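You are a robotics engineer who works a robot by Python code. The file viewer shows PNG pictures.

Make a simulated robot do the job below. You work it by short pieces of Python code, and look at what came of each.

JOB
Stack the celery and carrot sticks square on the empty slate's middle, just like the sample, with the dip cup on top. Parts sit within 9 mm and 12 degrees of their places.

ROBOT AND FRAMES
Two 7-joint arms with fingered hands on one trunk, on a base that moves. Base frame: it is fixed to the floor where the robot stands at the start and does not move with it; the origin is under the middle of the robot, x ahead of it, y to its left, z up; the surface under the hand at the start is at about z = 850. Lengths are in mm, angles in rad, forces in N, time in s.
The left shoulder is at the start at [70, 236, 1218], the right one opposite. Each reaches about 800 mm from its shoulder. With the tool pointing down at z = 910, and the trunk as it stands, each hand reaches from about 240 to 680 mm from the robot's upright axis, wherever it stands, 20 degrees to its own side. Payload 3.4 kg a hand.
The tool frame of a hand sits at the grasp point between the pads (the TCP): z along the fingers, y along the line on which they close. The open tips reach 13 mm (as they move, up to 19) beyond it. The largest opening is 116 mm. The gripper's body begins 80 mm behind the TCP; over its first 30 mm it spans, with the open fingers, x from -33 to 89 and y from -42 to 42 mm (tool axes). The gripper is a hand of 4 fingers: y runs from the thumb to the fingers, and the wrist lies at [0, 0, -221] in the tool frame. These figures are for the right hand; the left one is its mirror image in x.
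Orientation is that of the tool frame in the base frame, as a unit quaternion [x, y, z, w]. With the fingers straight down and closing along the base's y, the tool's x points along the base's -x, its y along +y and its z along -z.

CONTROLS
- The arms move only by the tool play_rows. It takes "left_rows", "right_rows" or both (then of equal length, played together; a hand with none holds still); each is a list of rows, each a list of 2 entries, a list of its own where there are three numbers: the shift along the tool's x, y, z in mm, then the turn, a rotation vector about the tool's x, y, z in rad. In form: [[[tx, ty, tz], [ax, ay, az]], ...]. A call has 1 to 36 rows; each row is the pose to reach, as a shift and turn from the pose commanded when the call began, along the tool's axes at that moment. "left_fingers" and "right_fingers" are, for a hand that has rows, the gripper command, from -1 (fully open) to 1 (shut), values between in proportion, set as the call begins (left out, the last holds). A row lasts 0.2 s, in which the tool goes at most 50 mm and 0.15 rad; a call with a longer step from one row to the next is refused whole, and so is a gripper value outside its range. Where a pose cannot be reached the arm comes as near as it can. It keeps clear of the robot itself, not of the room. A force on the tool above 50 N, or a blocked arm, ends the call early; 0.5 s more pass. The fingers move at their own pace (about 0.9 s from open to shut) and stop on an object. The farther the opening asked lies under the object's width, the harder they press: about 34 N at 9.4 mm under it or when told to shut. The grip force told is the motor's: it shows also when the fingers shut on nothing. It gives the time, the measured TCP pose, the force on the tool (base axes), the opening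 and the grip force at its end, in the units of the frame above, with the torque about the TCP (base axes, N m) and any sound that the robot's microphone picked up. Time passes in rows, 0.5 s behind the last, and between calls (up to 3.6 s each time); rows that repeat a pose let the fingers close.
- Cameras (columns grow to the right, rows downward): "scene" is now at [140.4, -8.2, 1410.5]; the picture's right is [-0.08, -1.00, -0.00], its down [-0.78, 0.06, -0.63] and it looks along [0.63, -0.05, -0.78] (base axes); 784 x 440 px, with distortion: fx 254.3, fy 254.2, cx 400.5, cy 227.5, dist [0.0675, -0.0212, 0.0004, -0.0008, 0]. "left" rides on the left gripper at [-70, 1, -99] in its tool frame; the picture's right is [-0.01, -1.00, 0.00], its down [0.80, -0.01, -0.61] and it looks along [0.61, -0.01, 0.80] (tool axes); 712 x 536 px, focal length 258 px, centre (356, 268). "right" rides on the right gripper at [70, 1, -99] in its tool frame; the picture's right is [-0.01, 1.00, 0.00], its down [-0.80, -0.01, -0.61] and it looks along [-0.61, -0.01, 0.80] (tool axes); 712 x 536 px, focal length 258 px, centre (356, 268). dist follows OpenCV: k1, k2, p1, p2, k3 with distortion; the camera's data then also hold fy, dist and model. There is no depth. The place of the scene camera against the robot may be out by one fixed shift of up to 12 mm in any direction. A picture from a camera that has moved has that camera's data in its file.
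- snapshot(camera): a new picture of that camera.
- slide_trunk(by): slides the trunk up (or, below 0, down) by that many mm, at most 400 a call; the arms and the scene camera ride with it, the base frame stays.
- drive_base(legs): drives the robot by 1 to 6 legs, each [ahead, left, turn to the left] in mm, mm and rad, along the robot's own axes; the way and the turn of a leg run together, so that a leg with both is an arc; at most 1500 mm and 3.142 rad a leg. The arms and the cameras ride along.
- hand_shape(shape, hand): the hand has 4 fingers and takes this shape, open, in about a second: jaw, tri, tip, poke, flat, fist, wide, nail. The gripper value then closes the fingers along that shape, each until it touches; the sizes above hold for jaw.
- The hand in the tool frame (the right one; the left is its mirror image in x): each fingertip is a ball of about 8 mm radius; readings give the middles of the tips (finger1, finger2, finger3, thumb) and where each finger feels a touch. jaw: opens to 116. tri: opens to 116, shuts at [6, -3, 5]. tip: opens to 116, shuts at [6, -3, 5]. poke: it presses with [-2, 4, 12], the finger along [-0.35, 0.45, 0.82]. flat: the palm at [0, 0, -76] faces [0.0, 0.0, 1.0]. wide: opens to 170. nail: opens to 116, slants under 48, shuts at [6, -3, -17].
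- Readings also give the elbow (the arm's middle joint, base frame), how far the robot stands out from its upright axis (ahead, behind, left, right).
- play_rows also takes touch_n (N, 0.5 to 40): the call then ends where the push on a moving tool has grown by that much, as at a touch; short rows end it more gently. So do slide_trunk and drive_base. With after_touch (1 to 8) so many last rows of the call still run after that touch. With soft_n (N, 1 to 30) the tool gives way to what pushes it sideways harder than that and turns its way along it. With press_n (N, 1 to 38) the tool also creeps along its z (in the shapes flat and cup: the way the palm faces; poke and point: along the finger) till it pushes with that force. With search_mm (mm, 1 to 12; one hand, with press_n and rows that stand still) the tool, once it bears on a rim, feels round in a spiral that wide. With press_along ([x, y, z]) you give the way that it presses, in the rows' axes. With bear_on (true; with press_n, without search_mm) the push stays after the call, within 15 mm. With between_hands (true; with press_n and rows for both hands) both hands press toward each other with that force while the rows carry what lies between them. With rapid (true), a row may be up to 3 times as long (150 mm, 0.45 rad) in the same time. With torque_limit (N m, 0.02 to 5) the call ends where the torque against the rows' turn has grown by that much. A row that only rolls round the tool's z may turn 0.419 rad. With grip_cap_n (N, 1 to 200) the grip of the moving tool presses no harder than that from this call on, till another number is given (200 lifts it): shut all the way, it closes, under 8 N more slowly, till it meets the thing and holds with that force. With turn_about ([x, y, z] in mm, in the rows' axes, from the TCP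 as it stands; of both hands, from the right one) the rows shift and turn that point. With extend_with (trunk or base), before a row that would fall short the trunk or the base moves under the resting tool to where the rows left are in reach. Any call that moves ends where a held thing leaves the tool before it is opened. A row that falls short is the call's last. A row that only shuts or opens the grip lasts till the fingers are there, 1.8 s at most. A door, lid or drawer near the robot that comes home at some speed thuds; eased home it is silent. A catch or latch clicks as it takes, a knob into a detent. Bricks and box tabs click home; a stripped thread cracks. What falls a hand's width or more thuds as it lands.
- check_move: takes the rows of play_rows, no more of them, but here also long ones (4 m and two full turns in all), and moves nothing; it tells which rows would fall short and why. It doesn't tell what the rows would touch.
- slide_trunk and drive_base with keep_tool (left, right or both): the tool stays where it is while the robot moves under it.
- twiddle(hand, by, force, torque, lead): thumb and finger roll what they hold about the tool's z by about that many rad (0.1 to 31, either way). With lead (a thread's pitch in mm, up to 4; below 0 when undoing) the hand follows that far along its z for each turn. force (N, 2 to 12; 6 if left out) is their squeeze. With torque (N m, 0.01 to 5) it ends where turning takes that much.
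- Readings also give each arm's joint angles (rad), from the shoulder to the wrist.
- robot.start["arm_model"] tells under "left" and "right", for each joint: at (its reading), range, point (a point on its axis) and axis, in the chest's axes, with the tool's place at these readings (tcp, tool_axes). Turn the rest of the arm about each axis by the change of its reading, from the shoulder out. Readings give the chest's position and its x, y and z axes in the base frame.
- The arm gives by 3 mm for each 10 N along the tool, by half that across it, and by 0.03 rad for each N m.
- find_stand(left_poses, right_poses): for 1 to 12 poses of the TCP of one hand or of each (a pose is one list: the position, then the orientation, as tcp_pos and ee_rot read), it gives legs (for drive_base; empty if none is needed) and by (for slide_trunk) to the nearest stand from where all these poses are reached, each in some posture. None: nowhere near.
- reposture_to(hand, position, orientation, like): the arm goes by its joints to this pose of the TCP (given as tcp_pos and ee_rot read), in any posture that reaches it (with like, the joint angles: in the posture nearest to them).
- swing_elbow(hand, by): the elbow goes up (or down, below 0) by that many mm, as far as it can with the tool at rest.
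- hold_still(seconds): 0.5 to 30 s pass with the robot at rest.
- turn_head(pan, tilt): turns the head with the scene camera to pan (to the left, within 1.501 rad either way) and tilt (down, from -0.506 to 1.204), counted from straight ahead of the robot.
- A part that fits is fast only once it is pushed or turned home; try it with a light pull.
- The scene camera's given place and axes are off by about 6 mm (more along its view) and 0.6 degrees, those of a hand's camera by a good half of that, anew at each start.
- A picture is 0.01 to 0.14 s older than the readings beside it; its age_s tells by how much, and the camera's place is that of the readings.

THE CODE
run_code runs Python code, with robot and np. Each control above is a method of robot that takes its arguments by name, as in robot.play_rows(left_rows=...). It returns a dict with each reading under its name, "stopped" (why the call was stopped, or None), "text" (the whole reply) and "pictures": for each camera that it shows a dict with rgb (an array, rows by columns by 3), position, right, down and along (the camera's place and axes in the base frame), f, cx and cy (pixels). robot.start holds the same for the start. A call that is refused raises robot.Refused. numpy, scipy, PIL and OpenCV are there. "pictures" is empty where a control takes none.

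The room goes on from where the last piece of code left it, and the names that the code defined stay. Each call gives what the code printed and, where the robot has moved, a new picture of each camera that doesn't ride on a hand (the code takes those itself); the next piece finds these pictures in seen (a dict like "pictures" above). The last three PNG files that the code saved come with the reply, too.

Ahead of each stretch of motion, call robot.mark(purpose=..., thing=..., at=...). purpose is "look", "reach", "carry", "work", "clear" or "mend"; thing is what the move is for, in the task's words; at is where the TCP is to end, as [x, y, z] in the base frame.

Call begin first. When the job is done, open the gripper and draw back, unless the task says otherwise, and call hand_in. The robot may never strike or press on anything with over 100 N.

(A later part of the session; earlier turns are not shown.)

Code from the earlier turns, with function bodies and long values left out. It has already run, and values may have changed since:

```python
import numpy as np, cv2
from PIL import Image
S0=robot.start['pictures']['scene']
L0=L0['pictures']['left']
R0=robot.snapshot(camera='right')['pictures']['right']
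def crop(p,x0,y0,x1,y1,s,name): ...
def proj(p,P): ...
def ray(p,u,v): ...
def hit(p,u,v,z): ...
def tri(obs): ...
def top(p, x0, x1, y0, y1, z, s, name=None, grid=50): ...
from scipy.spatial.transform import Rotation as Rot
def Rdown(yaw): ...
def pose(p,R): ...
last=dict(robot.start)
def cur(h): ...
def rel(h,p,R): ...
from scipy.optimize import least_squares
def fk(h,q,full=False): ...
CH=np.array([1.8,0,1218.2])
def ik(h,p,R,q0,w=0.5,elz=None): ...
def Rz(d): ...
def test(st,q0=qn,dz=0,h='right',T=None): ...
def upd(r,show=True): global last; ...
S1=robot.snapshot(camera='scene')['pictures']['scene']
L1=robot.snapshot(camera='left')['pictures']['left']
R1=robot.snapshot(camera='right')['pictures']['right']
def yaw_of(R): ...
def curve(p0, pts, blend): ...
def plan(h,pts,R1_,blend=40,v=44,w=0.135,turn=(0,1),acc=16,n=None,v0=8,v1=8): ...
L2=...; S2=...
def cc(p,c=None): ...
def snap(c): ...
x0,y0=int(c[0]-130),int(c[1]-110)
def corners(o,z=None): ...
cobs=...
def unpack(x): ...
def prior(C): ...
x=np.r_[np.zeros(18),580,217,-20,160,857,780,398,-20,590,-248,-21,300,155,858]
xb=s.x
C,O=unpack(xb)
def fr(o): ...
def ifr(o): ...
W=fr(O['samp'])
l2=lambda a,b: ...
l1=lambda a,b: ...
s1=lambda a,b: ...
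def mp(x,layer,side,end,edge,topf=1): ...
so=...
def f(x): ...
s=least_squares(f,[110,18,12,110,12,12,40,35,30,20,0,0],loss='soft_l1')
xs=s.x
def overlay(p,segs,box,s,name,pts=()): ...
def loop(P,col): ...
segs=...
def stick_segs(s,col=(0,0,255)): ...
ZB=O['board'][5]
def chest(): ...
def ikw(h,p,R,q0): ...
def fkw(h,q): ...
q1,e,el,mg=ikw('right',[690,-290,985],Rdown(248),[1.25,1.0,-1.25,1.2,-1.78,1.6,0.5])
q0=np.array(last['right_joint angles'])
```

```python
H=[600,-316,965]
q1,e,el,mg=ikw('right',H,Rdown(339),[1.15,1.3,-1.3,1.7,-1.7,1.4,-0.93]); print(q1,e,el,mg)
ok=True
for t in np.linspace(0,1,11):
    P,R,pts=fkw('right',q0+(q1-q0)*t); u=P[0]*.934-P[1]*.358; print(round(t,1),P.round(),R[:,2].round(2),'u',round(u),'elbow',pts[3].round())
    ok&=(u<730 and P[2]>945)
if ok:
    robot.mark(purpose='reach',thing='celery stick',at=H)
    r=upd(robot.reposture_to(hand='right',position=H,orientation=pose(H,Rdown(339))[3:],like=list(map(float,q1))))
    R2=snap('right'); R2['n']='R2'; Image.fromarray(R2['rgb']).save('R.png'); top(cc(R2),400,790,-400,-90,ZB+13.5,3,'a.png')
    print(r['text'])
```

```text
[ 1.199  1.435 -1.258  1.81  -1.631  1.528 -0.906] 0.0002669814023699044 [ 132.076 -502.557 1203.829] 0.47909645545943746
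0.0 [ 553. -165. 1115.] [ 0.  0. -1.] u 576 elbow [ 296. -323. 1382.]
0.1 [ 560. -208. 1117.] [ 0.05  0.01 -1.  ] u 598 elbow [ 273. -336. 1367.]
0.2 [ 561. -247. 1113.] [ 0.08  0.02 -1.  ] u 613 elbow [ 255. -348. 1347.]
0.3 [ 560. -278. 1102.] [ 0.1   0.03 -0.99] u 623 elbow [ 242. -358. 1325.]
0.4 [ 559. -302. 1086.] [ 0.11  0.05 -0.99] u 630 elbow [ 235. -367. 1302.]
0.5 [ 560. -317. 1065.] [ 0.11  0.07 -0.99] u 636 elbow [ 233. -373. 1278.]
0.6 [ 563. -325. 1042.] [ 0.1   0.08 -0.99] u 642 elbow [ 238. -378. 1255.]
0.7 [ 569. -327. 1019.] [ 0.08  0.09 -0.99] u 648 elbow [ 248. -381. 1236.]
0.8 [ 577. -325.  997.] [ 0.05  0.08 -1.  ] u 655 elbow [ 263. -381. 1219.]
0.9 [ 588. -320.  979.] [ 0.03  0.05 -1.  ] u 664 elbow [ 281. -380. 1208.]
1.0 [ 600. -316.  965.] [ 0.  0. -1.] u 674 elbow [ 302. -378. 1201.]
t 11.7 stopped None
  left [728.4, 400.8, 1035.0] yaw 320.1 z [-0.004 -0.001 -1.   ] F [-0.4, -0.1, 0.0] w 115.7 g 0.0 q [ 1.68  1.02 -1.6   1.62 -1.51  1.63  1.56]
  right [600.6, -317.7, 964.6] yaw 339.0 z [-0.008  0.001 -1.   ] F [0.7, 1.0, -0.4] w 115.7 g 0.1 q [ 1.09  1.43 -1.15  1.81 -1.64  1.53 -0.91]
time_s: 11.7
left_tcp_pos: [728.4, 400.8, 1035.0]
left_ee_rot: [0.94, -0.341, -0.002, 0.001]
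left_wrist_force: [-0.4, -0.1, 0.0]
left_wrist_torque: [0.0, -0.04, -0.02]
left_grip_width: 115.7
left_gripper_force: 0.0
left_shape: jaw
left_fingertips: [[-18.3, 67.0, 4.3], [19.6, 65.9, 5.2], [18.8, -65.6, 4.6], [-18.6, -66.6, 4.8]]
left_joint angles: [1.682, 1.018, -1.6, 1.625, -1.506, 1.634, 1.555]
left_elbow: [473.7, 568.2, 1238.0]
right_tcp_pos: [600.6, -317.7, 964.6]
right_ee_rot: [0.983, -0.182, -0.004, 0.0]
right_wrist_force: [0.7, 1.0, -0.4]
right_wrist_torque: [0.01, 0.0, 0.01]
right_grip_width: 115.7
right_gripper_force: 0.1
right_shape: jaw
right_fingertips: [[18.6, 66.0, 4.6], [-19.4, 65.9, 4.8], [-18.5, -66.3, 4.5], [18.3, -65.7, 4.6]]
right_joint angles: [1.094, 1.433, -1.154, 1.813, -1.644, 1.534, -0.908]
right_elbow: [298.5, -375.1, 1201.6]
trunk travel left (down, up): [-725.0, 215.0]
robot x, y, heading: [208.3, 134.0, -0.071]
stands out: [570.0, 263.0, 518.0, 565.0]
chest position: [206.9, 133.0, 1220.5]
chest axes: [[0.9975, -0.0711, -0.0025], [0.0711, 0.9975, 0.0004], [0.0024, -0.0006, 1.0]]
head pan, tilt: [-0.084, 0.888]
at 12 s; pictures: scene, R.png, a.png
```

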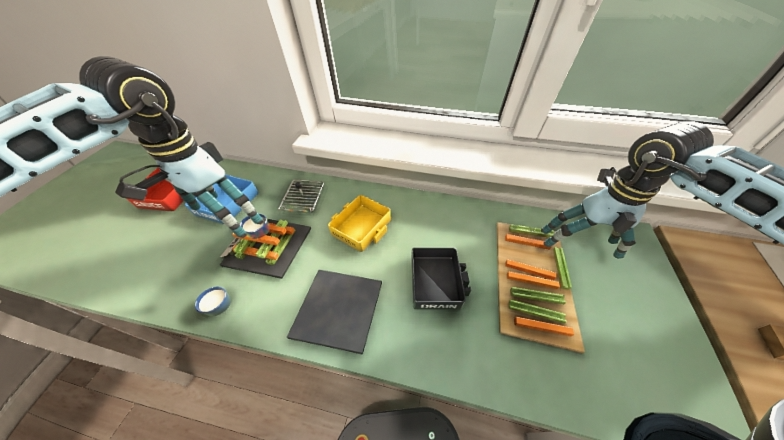

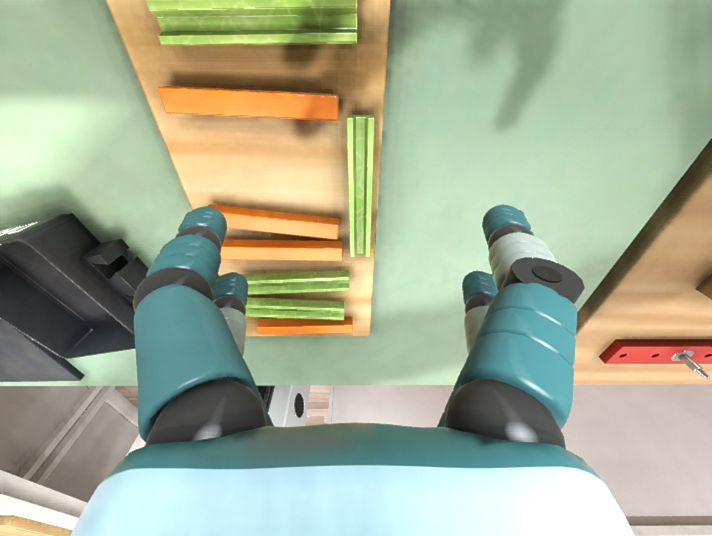

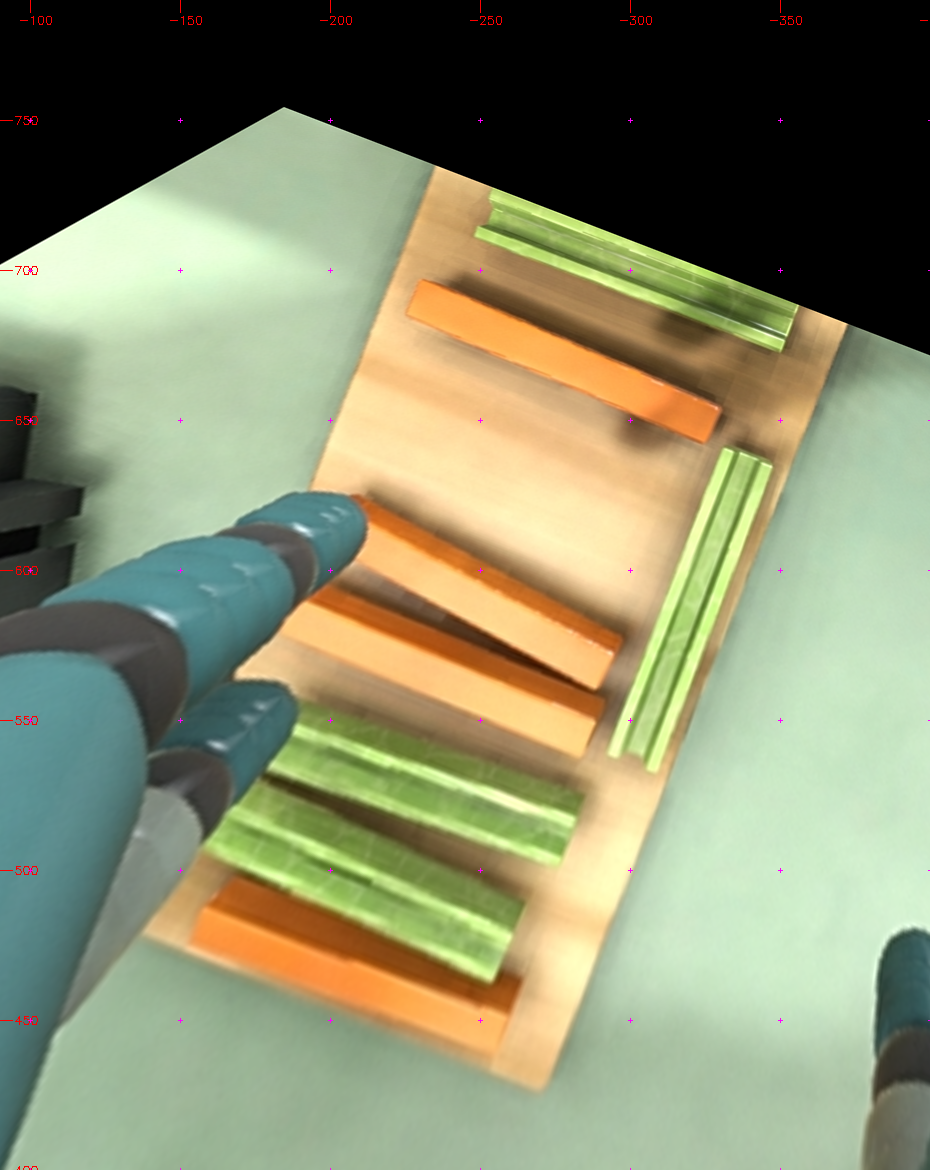

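```python
def cropg(p,x0,y0,x1,y1,s,name,step=10):
    im=np.array(crop(p,x0,y0,x1,y1,s,name))
    for x in range(int(np.ceil(x0/step)*step),x1,step):
        cv2.line(im,(int((x-x0)*s),0),(int((x-x0)*s),6),(255,0,255),1)
        if x%(2*step)==0: cv2.putText(im,str(x),(int((x-x0)*s)-12,18),0,0.4,(255,0,255),1)
    for y in range(int(np.ceil(y0/step)*step),y1,step):
        cv2.line(im,(0,int((y-y0)*s)),(6,int((y-y0)*s)),(255,0,255),1)
        if y%(2*step)==0: cv2.putText(im,str(y),(8,int((y-y0)*s)+4),0,0.4,(255,0,255),1)
    Image.fromarray(im).save(name)
cropg(R2,140,0,400,200,5,'a.png'); cropg(R2,200,190,400,350,6,'b.png'); cropg(R1,220,20,410,280,5,'c.png')
```

```text
at 12 s; pictures: a.png, b.png, c.png
```

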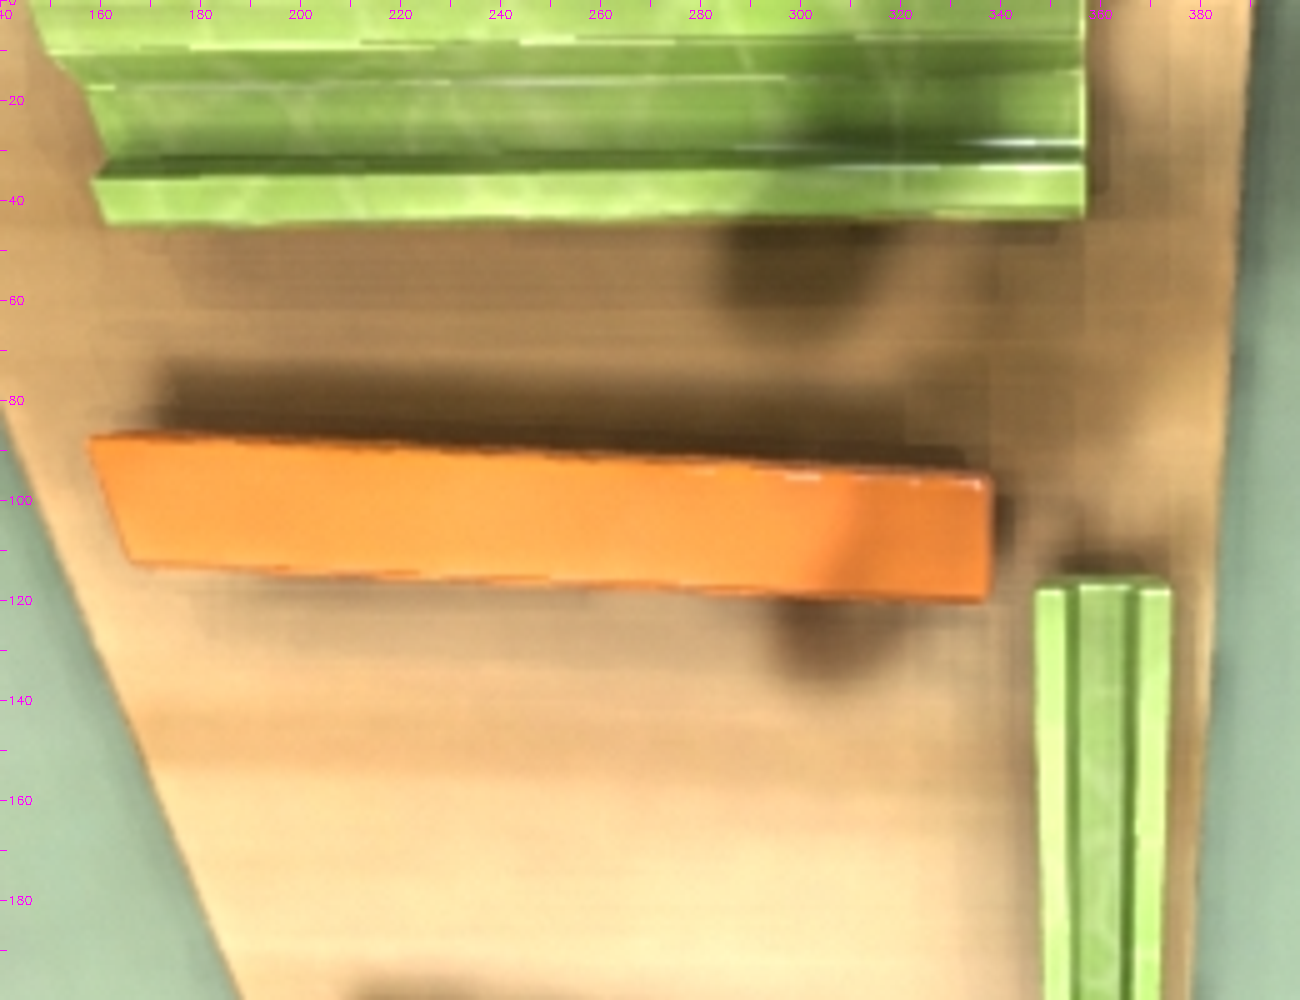

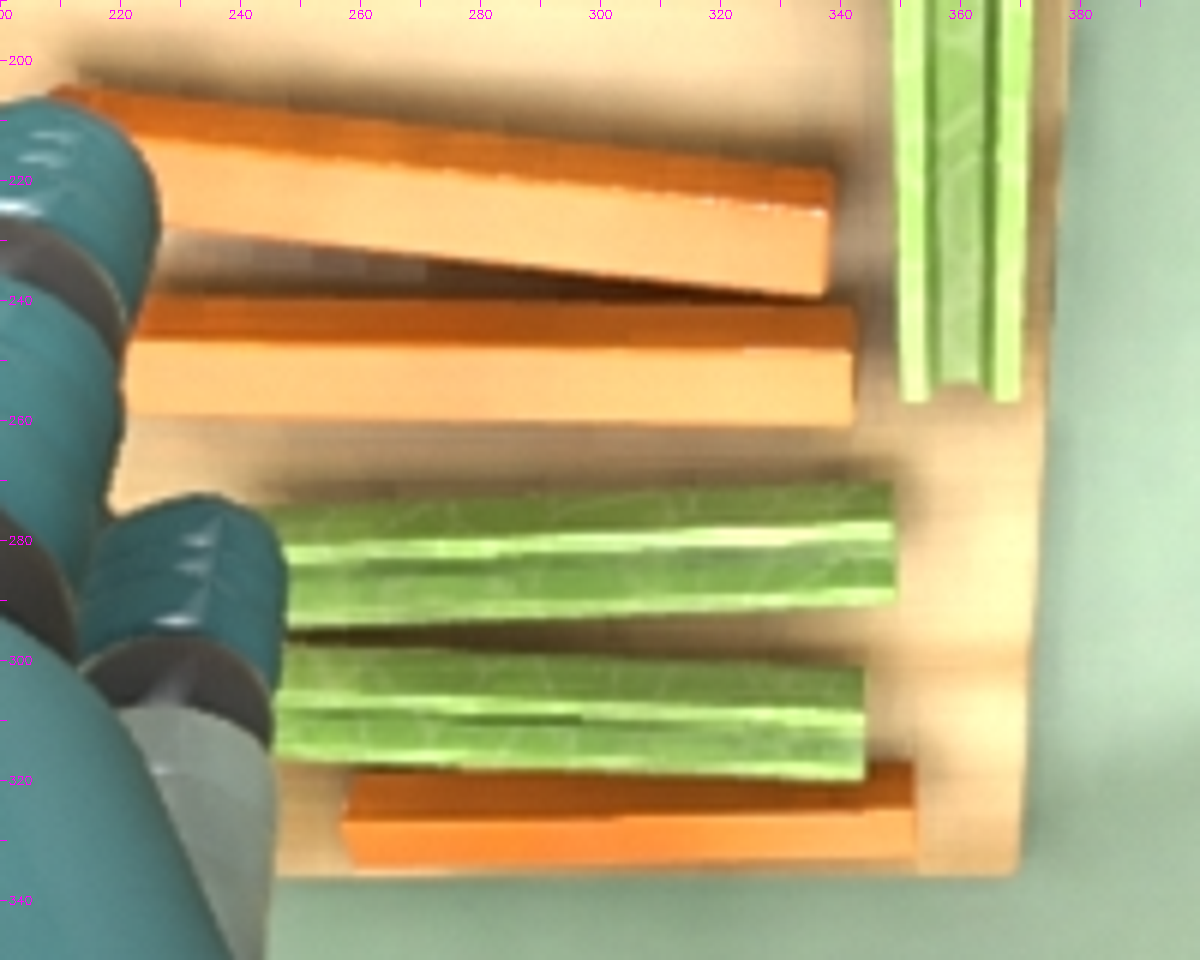

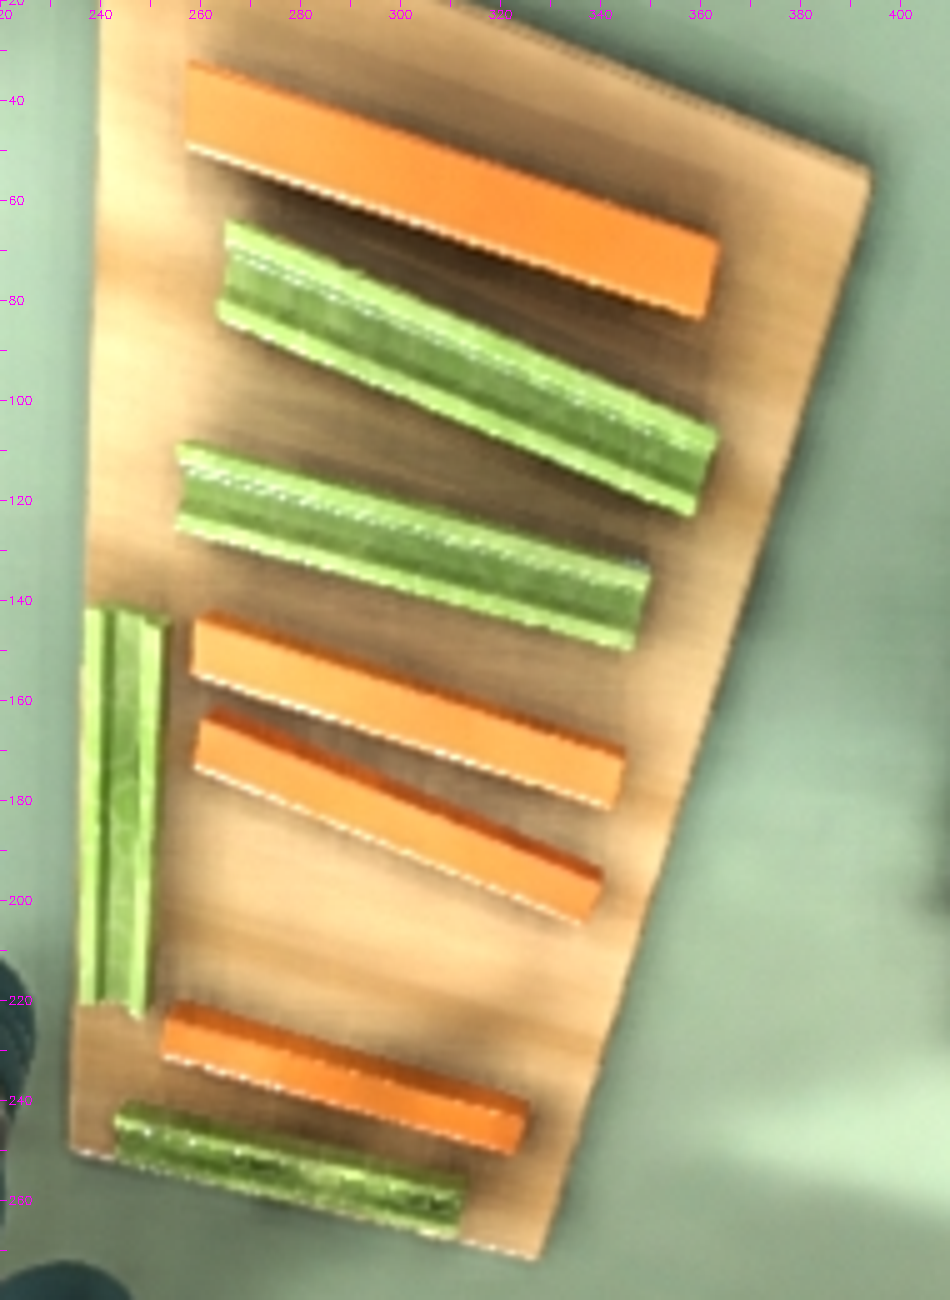

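```python
a_=lambda x,y:(R2,140+x/5,y/5); b_=lambda x,y:(R2,200+x/6,190+y/6); c_=lambda x,y:(R1,220+x/5,20+y/5)
sobs=[('K4',0,a_(130,565)),('K4',1,a_(88,437)),('K4',2,a_(994,478)),('K4',3,a_(991,602)),('C3',0,a_(105,225)),('C3',3,a_(1087,217)),
('C4',0,a_(1034,590)),('C4',1,a_(1172,590)),('C4',2,b_(1021,402)),('C4',3,b_(901,402)),('K3',2,b_(833,209)),('K3',3,b_(829,297)),('K3',6,b_(836,171)),
('K2',2,b_(855,350)),('K2',3,b_(855,426)),('K2',6,b_(856,306)),('C2',2,b_(896,521)),('C2',3,b_(897,603)),('C1',2,b_(865,708)),('C1',3,b_(865,781)),
('K1',1,b_(342,821)),('K1',0,b_(353,868)),('K1',2,b_(916,808)),('K1',3,b_(917,857)),('K1',6,b_(914,761)),('board',2,b_(1020,877)),
('K1',3,c_(188,60)),('K1',2,c_(186,148)),('K1',0,c_(720,242)),('K1',1,c_(701,319)),('C1',3,c_(226,219)),('C1',2,c_(216,319)),('C1',0,c_(720,430)),('C1',1,c_(694,517)),
('C2',3,c_(178,443)),('C2',2,c_(174,528)),('C2',0,c_(652,570)),('C2',1,c_(633,651)),('K2',3,c_(194,622)),('K2',2,c_(191,675)),('K2',0,c_(626,757)),('K2',1,c_(611,809)),
('K3',3,c_(199,720)),('K3',2,c_(193,767)),('K3',0,c_(601,880)),('K3',1,c_(583,925)),('K4',2,c_(160,1057)),('K4',1,c_(516,1155)),('K4',3,c_(167,1019)),('K4',0,c_(527,1119)),
('C3',2,c_(114,1160)),('C3',1,c_(460,1241)),('C4',2,c_(84,607)),('C4',3,c_(165,625)),('C4',1,c_(78,1005)),('C4',0,c_(147,1019)),
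('board',3,c_(871,175)),('board',0,c_(540,1260)),('board',1,c_(69,1152))]
allobs=sobs+[(o,i,ob) for o,i,obs in cobs for ob in obs]
names=['K1','K2','K3','K4','C1','C2','C3','C4']
def unpack2(x):
    C,O=unpack(x[:32]); L,wk,hk,wc,hc=x[32:37]; zb=O['board'][5]
    for i,n in enumerate(names):
        O[n]=np.r_[x[37+3*i:40+3*i],L,wk if n[0]=='K' else wc,zb+(hk if n[0]=='K' else hc)]
    return C,O
PICS=[R0,R1,R2,L0,L1,L2,S0,S1]
def picfix(p,d):
    q=dict(p); q['position']=p['position']+d[:3]; M=Rot.from_rotvec(d[3:]).as_matrix()
    for k in ('right','down','along'): q[k]=M@p[k]
    return q
def BA(x,allobs,PICS,show=True):
    def parts(x):
        C,O=unpack2(x); D=x[61:].reshape(-1,6)
        Q={p['n']:picfix(cc(p,C[p['cam']]),d) for p,d in zip(PICS,D)}
        res=[]
        for o,i,(p,u,v) in allobs:
            P=corners(O[o])[i] if i<4 else corners(O[o],O['board'][5])[i-4]
            res.append(proj(Q[p['n']],P)-[u,v])
        return C,O,D,np.array(res)
    def f(x):
        C,O,D,res=parts(x)
        return np.concatenate([prior(C),(D/[.5,.5,.5,.0012,.0012,.0012]).ravel(),res.ravel()/0.45])
    x=np.r_[x,np.zeros(61+6*len(PICS)-len(x))]
    s=least_squares(f,x,loss='soft_l1',f_scale=1.5,x_scale='jac'); C,O,D,res=parts(s.x)
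    if show:
        for k,v in {**C,**O}.items(): print(k,v)
        print(D.round(4)); print('rms',np.sqrt((res**2).mean()), [(o,i,p['n'],r.round(1).tolist()) for (o,i,(p,u,v)),r in zip(allobs,res) if np.abs(r).max()>1.2])
    return s.x,C,O
x=np.r_[xb,110,13,13,18,13, 470,-203,73, 573,-233,68, 600,-242,62, 680,-275,67, 502,-206,66, 535,-225,72, 713,-299,68, 595,-317,-21]
xb2,C,O=BA(x,allobs,PICS)
```

```text
left [-2.955  3.395  0.873  0.002 -0.004  0.004]
right [-1.303 -2.571  0.003  0.003  0.008  0.003]
scene [-3.957  2.934 -7.257 -0.004  0.009 -0.   ]
slate [576.115 217.483 -20.303 157.994 157.994 858.225]
samp [775.414 394.136 -21.645 157.994 157.994 858.225]
board [ 583.197 -246.839  -21.462  305.68   157.163  857.088]
K1 [ 467.264 -204.214   70.361  109.539   13.502  869.521]
K2 [ 568.569 -234.588   67.635  109.539   13.502  869.521]
K3 [ 595.861 -242.839   61.975  109.539   13.502  869.521]
K4 [ 674.282 -276.873   66.428  109.539   13.502  869.521]
C1 [ 498.131 -206.392   65.547  109.539   18.132  870.237]
C2 [ 530.996 -226.092   71.45   109.539   18.132  870.237]
C3 [ 705.077 -301.622   69.007  109.539   18.132  870.237]
C4 [ 591.046 -318.859  -20.883  109.539   18.132  870.237]
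[[ 0.071  0.013  0.342  0.001 -0.    -0.   ]
 [ 0.063  0.11  -0.215  0.     0.    -0.001]
 [ 0.256  0.095 -0.16   0.    -0.     0.001]
 [-0.941  0.202  0.451  0.     0.001 -0.   ]
 [ 0.498 -0.358 -0.008 -0.001 -0.001 -0.001]
 [-0.165 -0.117 -0.388 -0.     0.001  0.001]
 [-0.062  0.107  0.036  0.     0.     0.001]
 [ 0.019 -0.08  -0.017 -0.     0.    -0.001]]
rms 0.41312244445683355 [('board', 3, 'R1', [-0.0, 1.5]), ('board', 3, 'R0', [0.2, 1.3]), ('board', 3, 'L0', [1.6, -0.3]), ('board', 3, 'S1', [1.3, -0.5]), ('board', 2, 'S1', [-0.0, 1.4])]
at 12 s; pictures: none, as the robot has not moved
```

```python
cal={k:v.copy() for k,v in C.items()}
def G(w): return float(np.clip(1-2*w/116,-1,1))
def dirv(a): return np.array([np.cos(np.radians(a)),np.sin(np.radians(a)),0])
def go(h,pts,yaw,fingers=None,hold=0,show=True,pk={},check=True,**kw):
    R=Rdown(yaw) if np.isscalar(yaw) else yaw
    rows,way=plan(h,pts,R,**pk); rows=rows+[rows[-1]]*hold
    if check:
        c=robot.check_move(**{h+'_rows':rows})['text']
        if not c.startswith('every'): raise RuntimeError(c)
    a={h+'_rows':rows}
    if fingers is not None: a[h+'_fingers']=fingers
    r=robot.play_rows(**a,**kw); upd(r,False)
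    if show:
        R=cur(h)[1]; print('t',r['time_s'],len(rows),'rows; stopped:',r['stopped'],'|',r[h+'_tcp_pos'],'yaw %.1f'%yaw_of(R),'z',R[:,2].round(3),'F',r[h+'_wrist_force'],'w',r[h+'_grip_width'],'g',r[h+'_gripper_force'],'q',np.round(r[h+'_joint angles'],2)); print('   tips',r[h+'_fingertips'])
        ex=[l for l in r['text'].split('\n') if any(k in l for k in ('touch','sound','short','heard'))]
        if ex: print('   ',ex)
    return r
def tips(h):
    p,R=cur(h); return p+np.array(last[h+'_fingertips'])@R.T
def circ(Pc,r,p,col,n=20):
    q=cc(p); d=Pc-q['position']; d/=np.linalg.norm(d); a=np.cross(d,q['right']); a/=np.linalg.norm(a); b=np.cross(d,a)
    return loop([Pc+r*(a*np.cos(t)+b*np.sin(t)) for t in np.linspace(0,2*np.pi,n,endpoint=False)],col)
def view(p,keys,name='a.png',box=(180,60,540,400),s=3.2,extra=[]):
    segs=list(extra)
    for k in keys: segs+=loop(corners(O[k] if isinstance(k,str) else k),(0,0,255))
    if p['cam']!='scene':
        for t in tips(p['cam']): segs+=circ(t,8,p,(255,0,0))
    return overlay(p,segs,box,s,name)
g=np.r_[O['C4'][:2],0]+8*dirv(O['C4'][2])
robot.mark(purpose='reach',thing='celery stick',at=[g[0],g[1],874])
go('right',[g+[0,0,900]],O['C4'][2],fingers=G(34),pk=dict(v=20))
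R3=snap('right');R3['n']='R3'; view(R3,names);
```

```text
t 13.2 4 rows; stopped: None | [597.7, -320.4, 901.4] yaw 338.9 z [ 0.006 -0.001 -1.   ] F [-1.1, -0.3, 0.5] w 36.5 g 6.2 q [ 0.98  1.41 -1.22  1.77 -1.71  1.36 -0.92]
   tips [[18.5, 27.7, 5.0], [-18.9, 27.5, 5.4], [-19.5, -28.1, 5.2], [18.8, -25.8, 4.9]]
at 13 s; pictures: scene, a.png
```

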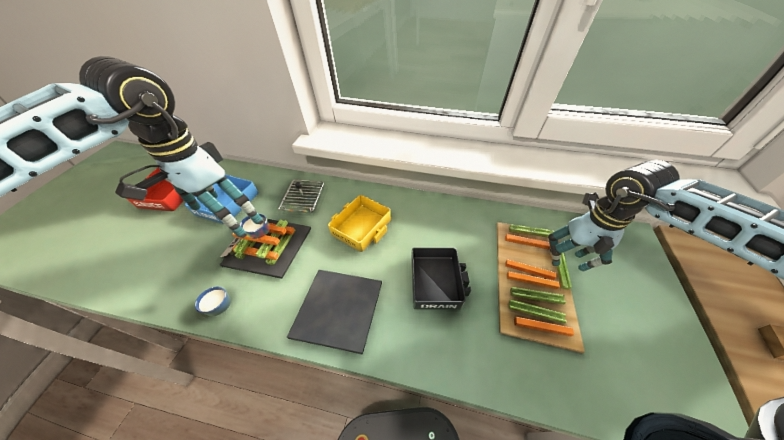

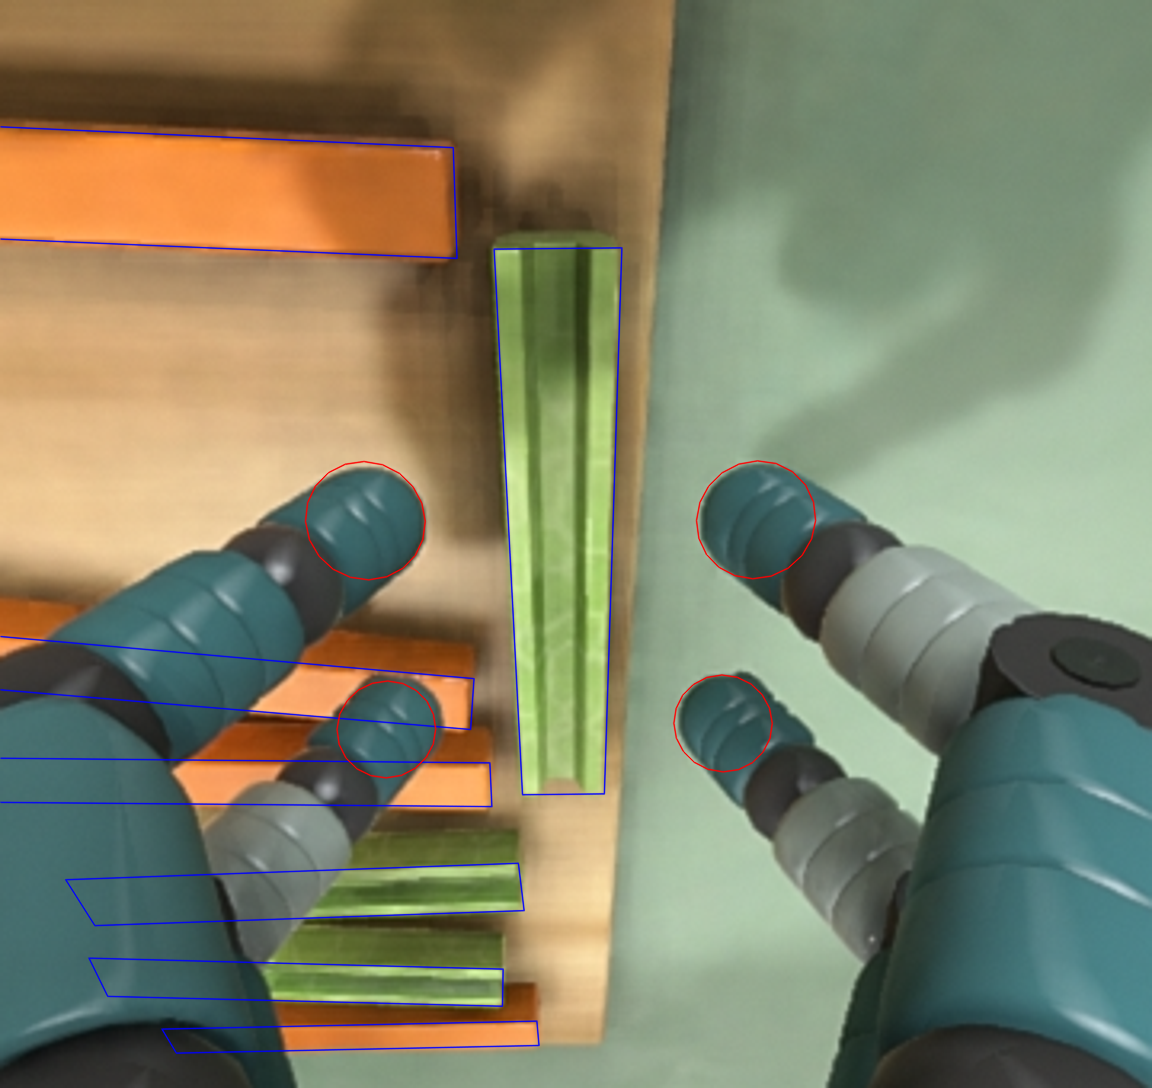

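```python
def toolpt(p,u,v,xp,h='right'):
    q=cc(p); P,R=cur(h); o=R.T@(q['position']-P); d=R.T@ray(q,u,v); return o+d*(xp-o[0])/d[0]
for n,(a,b) in dict(tip=(756,520),joint=(845,585),mid=(915,640),joint2=(1090,740),ltip=(366,520),ljoint=(280,590),lmid=(215,640)).items():
    print(n,toolpt(R3,180+a/3.2,60+b/3.2,18.7).round(1))
S3=snap('scene'); crop(S3,520,170,660,300,7,'a.png'); Image.fromarray(R3['rgb']).resize((1424,1072),Image.BICUBIC).save('b.png')
```

```text
tip [18.7 27.7  4.8]
joint [ 18.7  35.2 -12.3]
mid [ 18.7  39.7 -23.9]
joint2 [ 18.7  50.5 -40.2]
ltip [ 18.7 -26.    5.5]
ljoint [ 18.7 -33.  -12.6]
lmid [ 18.7 -37.4 -22.9]
at 13 s; pictures: a.png, b.png
```

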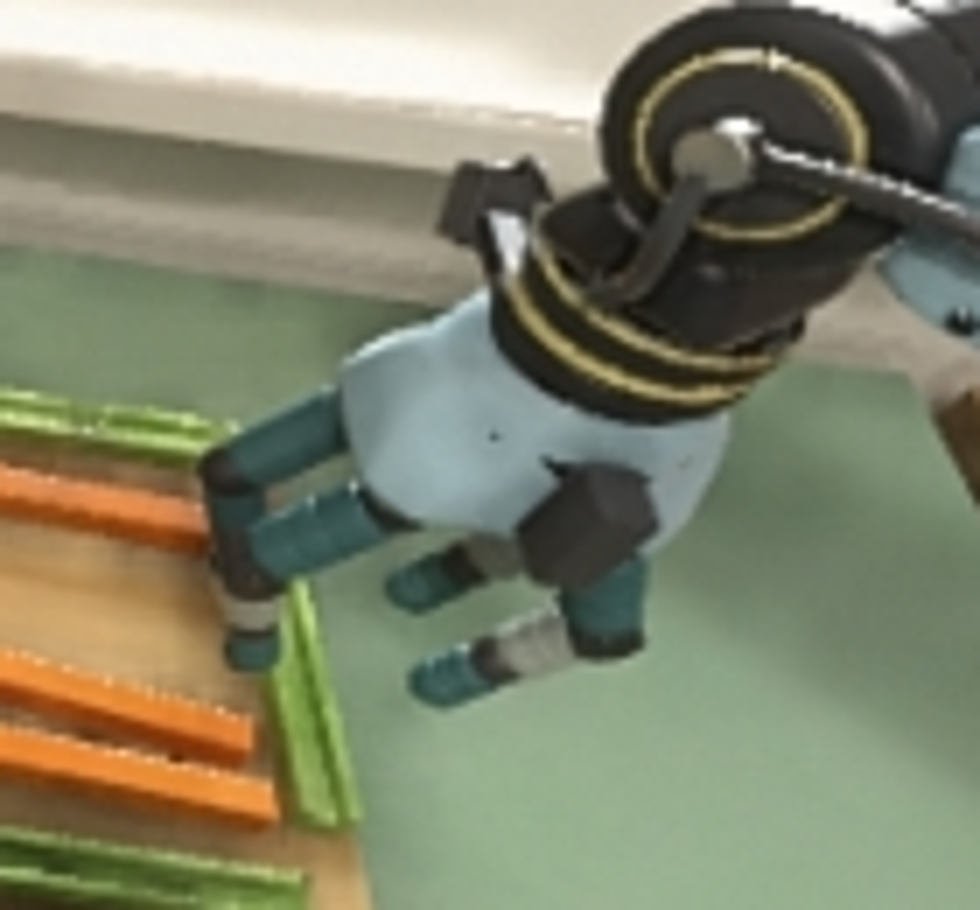

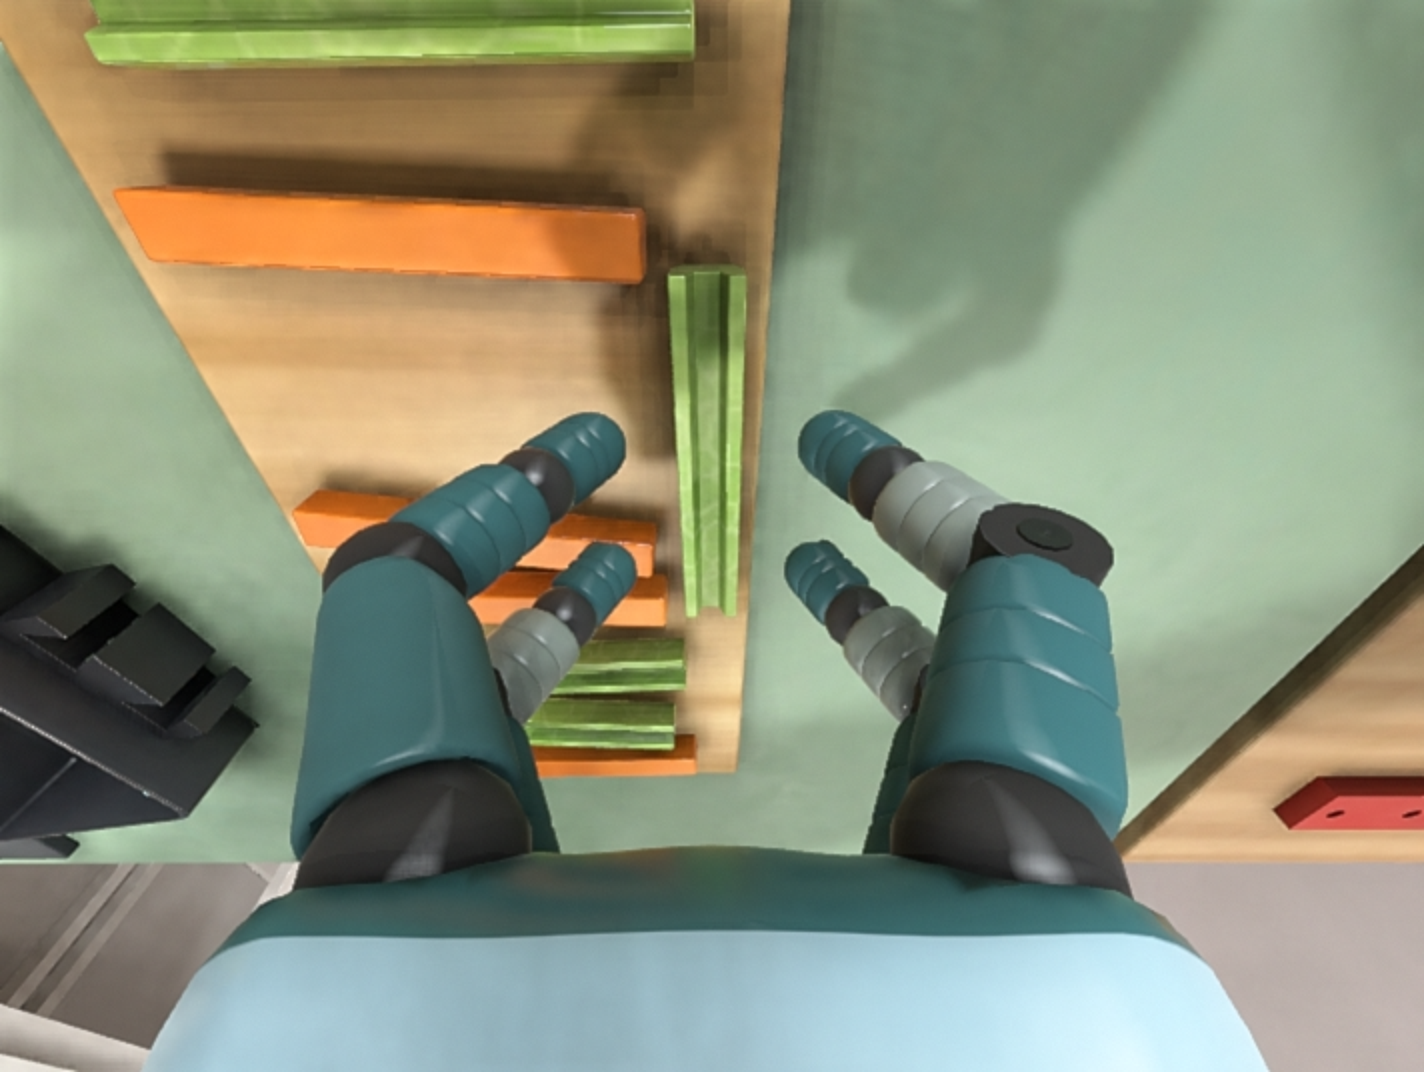

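```python
def rows_to(h,pts,R): return [rel(h,p,R) for p in pts]
def rep(r,h='right'):
    upd(r,False); R=cur(h)[1]
    print('t',r['time_s'],'stopped:',r['stopped'],'|',r[h+'_tcp_pos'],'yaw %.1f'%yaw_of(R),'z',R[:,2].round(3),'F',r[h+'_wrist_force'],'w',r[h+'_grip_width'],'g',r[h+'_gripper_force']); print('   tips',r[h+'_fingertips'])
    ex=[l for l in r['text'].split('\n') if any(k in l for k in ('touch','sound','short','heard','feel'))]
    if ex: print('   ',ex)
    return r
g=np.r_[O['C4'][:2],0]+8*dirv(O['C4'][2])
R=Rdown(O['C4'][2])
r=rep(robot.play_rows(right_rows=rows_to('right',[g+[0,0,z] for z in (896,891,886,881,877,874,873,872,871,870,869,868,867)],R),touch_n=2.5))
print(tips('right'))
R4=snap('right');R4['n']='R4'; view(R4,names);
```

```text
t 15.9 stopped: stopped in row 11 (right hand): the force on the tool changed by as much as was asked; the commanded pose now lies on the row's line, as far along as the tool got | [599.9, -321.9, 872.7] yaw 339.5 z [-0.002  0.002 -1.   ] F [-0.2, -0.7, 0.4] w 33.9 g 0.1
   tips [[18.5, 25.5, 4.6], [-19.8, 24.5, 4.5], [-18.9, -25.2, 4.9], [18.9, -25.5, 4.9]]
[[ 608.287 -352.254  868.016]
 [ 572.765 -337.901  868.207]
 [ 591.018 -291.665  867.885]
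 [ 626.528 -304.626  867.797]]
at 16 s; pictures: scene, a.png
```

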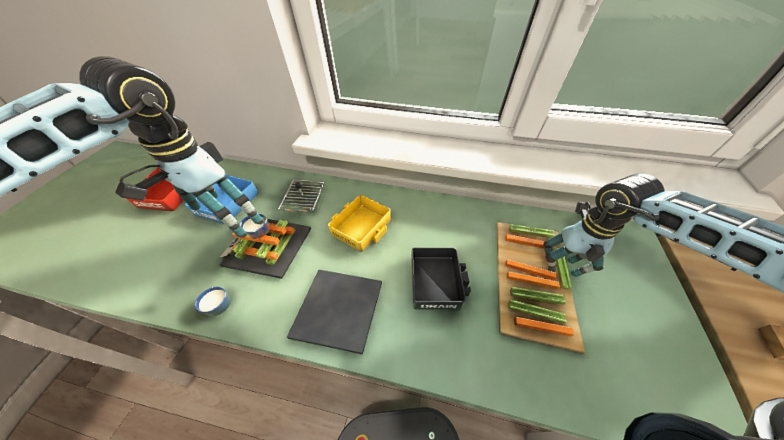

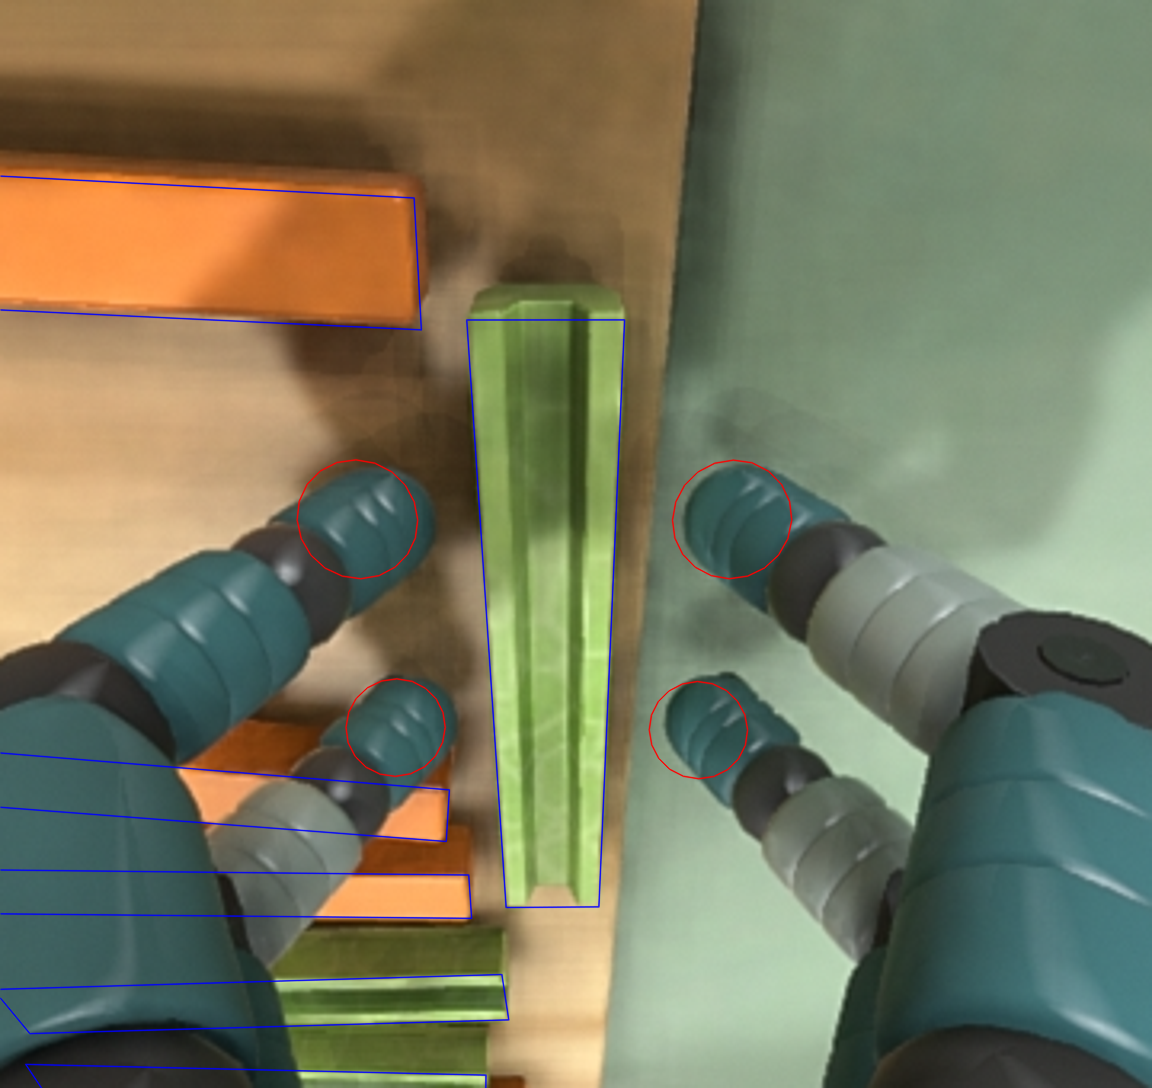

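```python
print(r['text'])
s_=robot.snapshot(camera='right'); print(s_.keys())
def camtool(p,P,R): 
    M=np.stack([p['right'],p['down'],p['along']],1); return R.T@(p['position']-P), Rot.from_matrix(R.T@M).as_rotvec()
st=robot.start
print(camtool(R0,np.array(st['right_tcp_pos']),Rot.from_quat(st['right_ee_rot']).as_matrix()))
print(camtool(R1,np.array([554.7,-166.4,1114.4]),Rot.from_quat([0.035, 0.999, 0.001, -0.001]).as_matrix()))
print(camtool(R2,np.array([600.6,-317.7,964.6]),Rot.from_quat([0.983, -0.182, -0.004, 0.0]).as_matrix()))
print(camtool(R4,*cur('right')),camtool(s_['pictures']['right'],*cur('right')))
print(R3['position'],R4['position'],s_['pictures']['right']['position'])
```

```text
time_s: 15.9
left_tcp_pos: [728.5, 400.6, 1034.9]
left_ee_rot: [0.94, -0.341, -0.002, 0.001]
left_wrist_force: [0.1, -0.4, 0.0]
left_wrist_torque: [-0.02, 0.0, -0.02]
left_grip_width: 115.7
left_gripper_force: 0.1
left_shape: jaw
left_fingertips: [[-18.3, 67.0, 4.3], [19.6, 65.9, 5.2], [18.8, -65.6, 4.6], [-18.6, -66.6, 4.8]]
left_joint angles: [1.682, 1.018, -1.6, 1.625, -1.506, 1.634, 1.555]
left_elbow: [473.7, 568.2, 1238.0]
right_tcp_pos: [599.9, -321.9, 872.7]
right_ee_rot: [0.984, -0.178, -0.001, -0.001]
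right_wrist_force: [-0.2, -0.7, 0.4]
right_wrist_torque: [0.01, 0.0, 0.0]
right_grip_width: 33.9
right_gripper_force: 0.1
right_shape: jaw
right_fingertips: [[18.5, 25.5, 4.6], [-19.8, 24.5, 4.5], [-18.9, -25.2, 4.9], [18.9, -25.5, 4.9]]
right_joint angles: [0.939, 1.375, -1.241, 1.719, -1.731, 1.3, -0.939]
right_elbow: [305.5, -374.4, 1182.4]
right joints allow a turn about the tool's z of: [3.84, -1.92]
trunk travel left (down, up): [-726.0, 214.0]
robot x, y, heading: [208.3, 134.0, -0.071]
stands out: [570.0, 263.0, 518.0, 561.0]
chest position: [207.0, 132.9, 1220.5]
chest axes: [[0.9975, -0.0711, -0.0026], [0.0711, 0.9975, 0.0005], [0.0025, -0.0006, 1.0]]
head pan, tilt: [-0.084, 0.888]
stopped in row 11 (right hand): the force on the tool changed by as much as was asked; the commanded pose now lies on the row's line, as far along as the tool got
dict_keys(['stopped', 'text', 'taken', 'pictures'])
(array([  70.299,   -0.44 , -100.401]), array([-0.509, -0.512,  1.518]))
(array([ 71.391,  -1.092, -99.755]), array([-0.511, -0.513,  1.52 ]))
(array([ 68.01 ,   1.614, -98.936]), array([-0.507, -0.513,  1.519]))
(array([ 69.22 ,   3.119, -98.666]), array([-0.511, -0.514,  1.518])) (array([ 69.22 ,   3.119, -98.666]), array([-0.511, -0.514,  1.518]))
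[ 661.1 -347.1 1000.9] [ 663.8 -349.3  971.2] [ 663.8 -349.3  971.2]
at 16 s; pictures: none, as the robot has not moved
```

```python
CT={'right':(np.array([69.7,1.4,-99.3]),Rot.from_rotvec([-0.509,-0.513,1.519]).as_matrix())}
true={}
def sync(h,name=None):
    p=snap(h); p['n']=name
    M=np.stack([p['right'],p['down'],p['along']],1); U,_,Vt=np.linalg.svd(M); M=U@Vt
    R=M@CT[h][1].T; true[h]=(p['position']-R@CT[h][0],R); p['tcp']=true[h]; return p
def cur(h):
    if h in true: return true[h]
    return np.array(last[h+'_tcp_pos'],float), Rot.from_quat(last[h+'_ee_rot']).as_matrix()
def rep(r,h='right'):
    global PIC
    upd(r,False)
    if h in CT: PIC=sync(h)
    P,R=cur(h)
    print('t',r['time_s'],'stopped:',r['stopped'],'|',P.round(1),'(read',r[h+'_tcp_pos'],') yaw %.1f'%yaw_of(R),'z',R[:,2].round(3),'F',r[h+'_wrist_force'],'w',r[h+'_grip_width'],'g',r[h+'_gripper_force'],'q',np.round(r[h+'_joint angles'],2)); print('   tips',r[h+'_fingertips'])
    ex=[l for l in r['text'].split('\n') if any(k in l for k in ('touch','sound','short','heard','feel'))]
    if ex: print('   ',ex)
    return r
def go(h,pts,yaw,fingers=None,hold=0,pre=0,pk={},check=True,**kw):
    R=Rdown(yaw) if np.isscalar(yaw) else yaw
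    rows,way=plan(h,pts,R,**pk); rows=[[[0,0,0],[0,0,0]]]*pre+rows+[rows[-1]]*hold
    if check:
        c=robot.check_move(**{h+'_rows':rows})['text']
        if not c.startswith('every'): raise RuntimeError(c)
    a={h+'_rows':rows}
    if fingers is not None: a[h+'_fingers']=fingers
    print(len(rows),'rows',end=' ')
    return rep(robot.play_rows(**a,**kw),h)
sync('right'); print(cur('right')[0],g)
r=rep(robot.play_rows(right_rows=[[[0,0,0],[0,0,0]]],right_fingers=1,grip_cap_n=8))
view(PIC,names);
```

```text
[ 598.614 -323.388  872.206] [ 598.521 -321.711    0.   ]
t 17.0 stopped: None | [ 600.2 -321.7  873.1] (read [599.8, -321.0, 871.6] ) yaw 339.6 z [-0.002  0.002 -1.   ] F [0.1, 1.6, 0.5] w 13.7 g 8.0 q [ 0.94  1.37 -1.24  1.72 -1.73  1.3  -0.94]
   tips [[19.3, 15.7, 5.5], [-18.9, 14.6, 5.7], [-18.8, -15.9, 4.9], [19.2, -15.0, 4.8]]
    ['right_touch: [[18.9, 9.2, 4.8], [-18.8, 9.2, 5.4], [-17.4, -11.6, 7.9], [18.5, -8.3, 5.2]]']
at 17 s; pictures: scene, a.png
```

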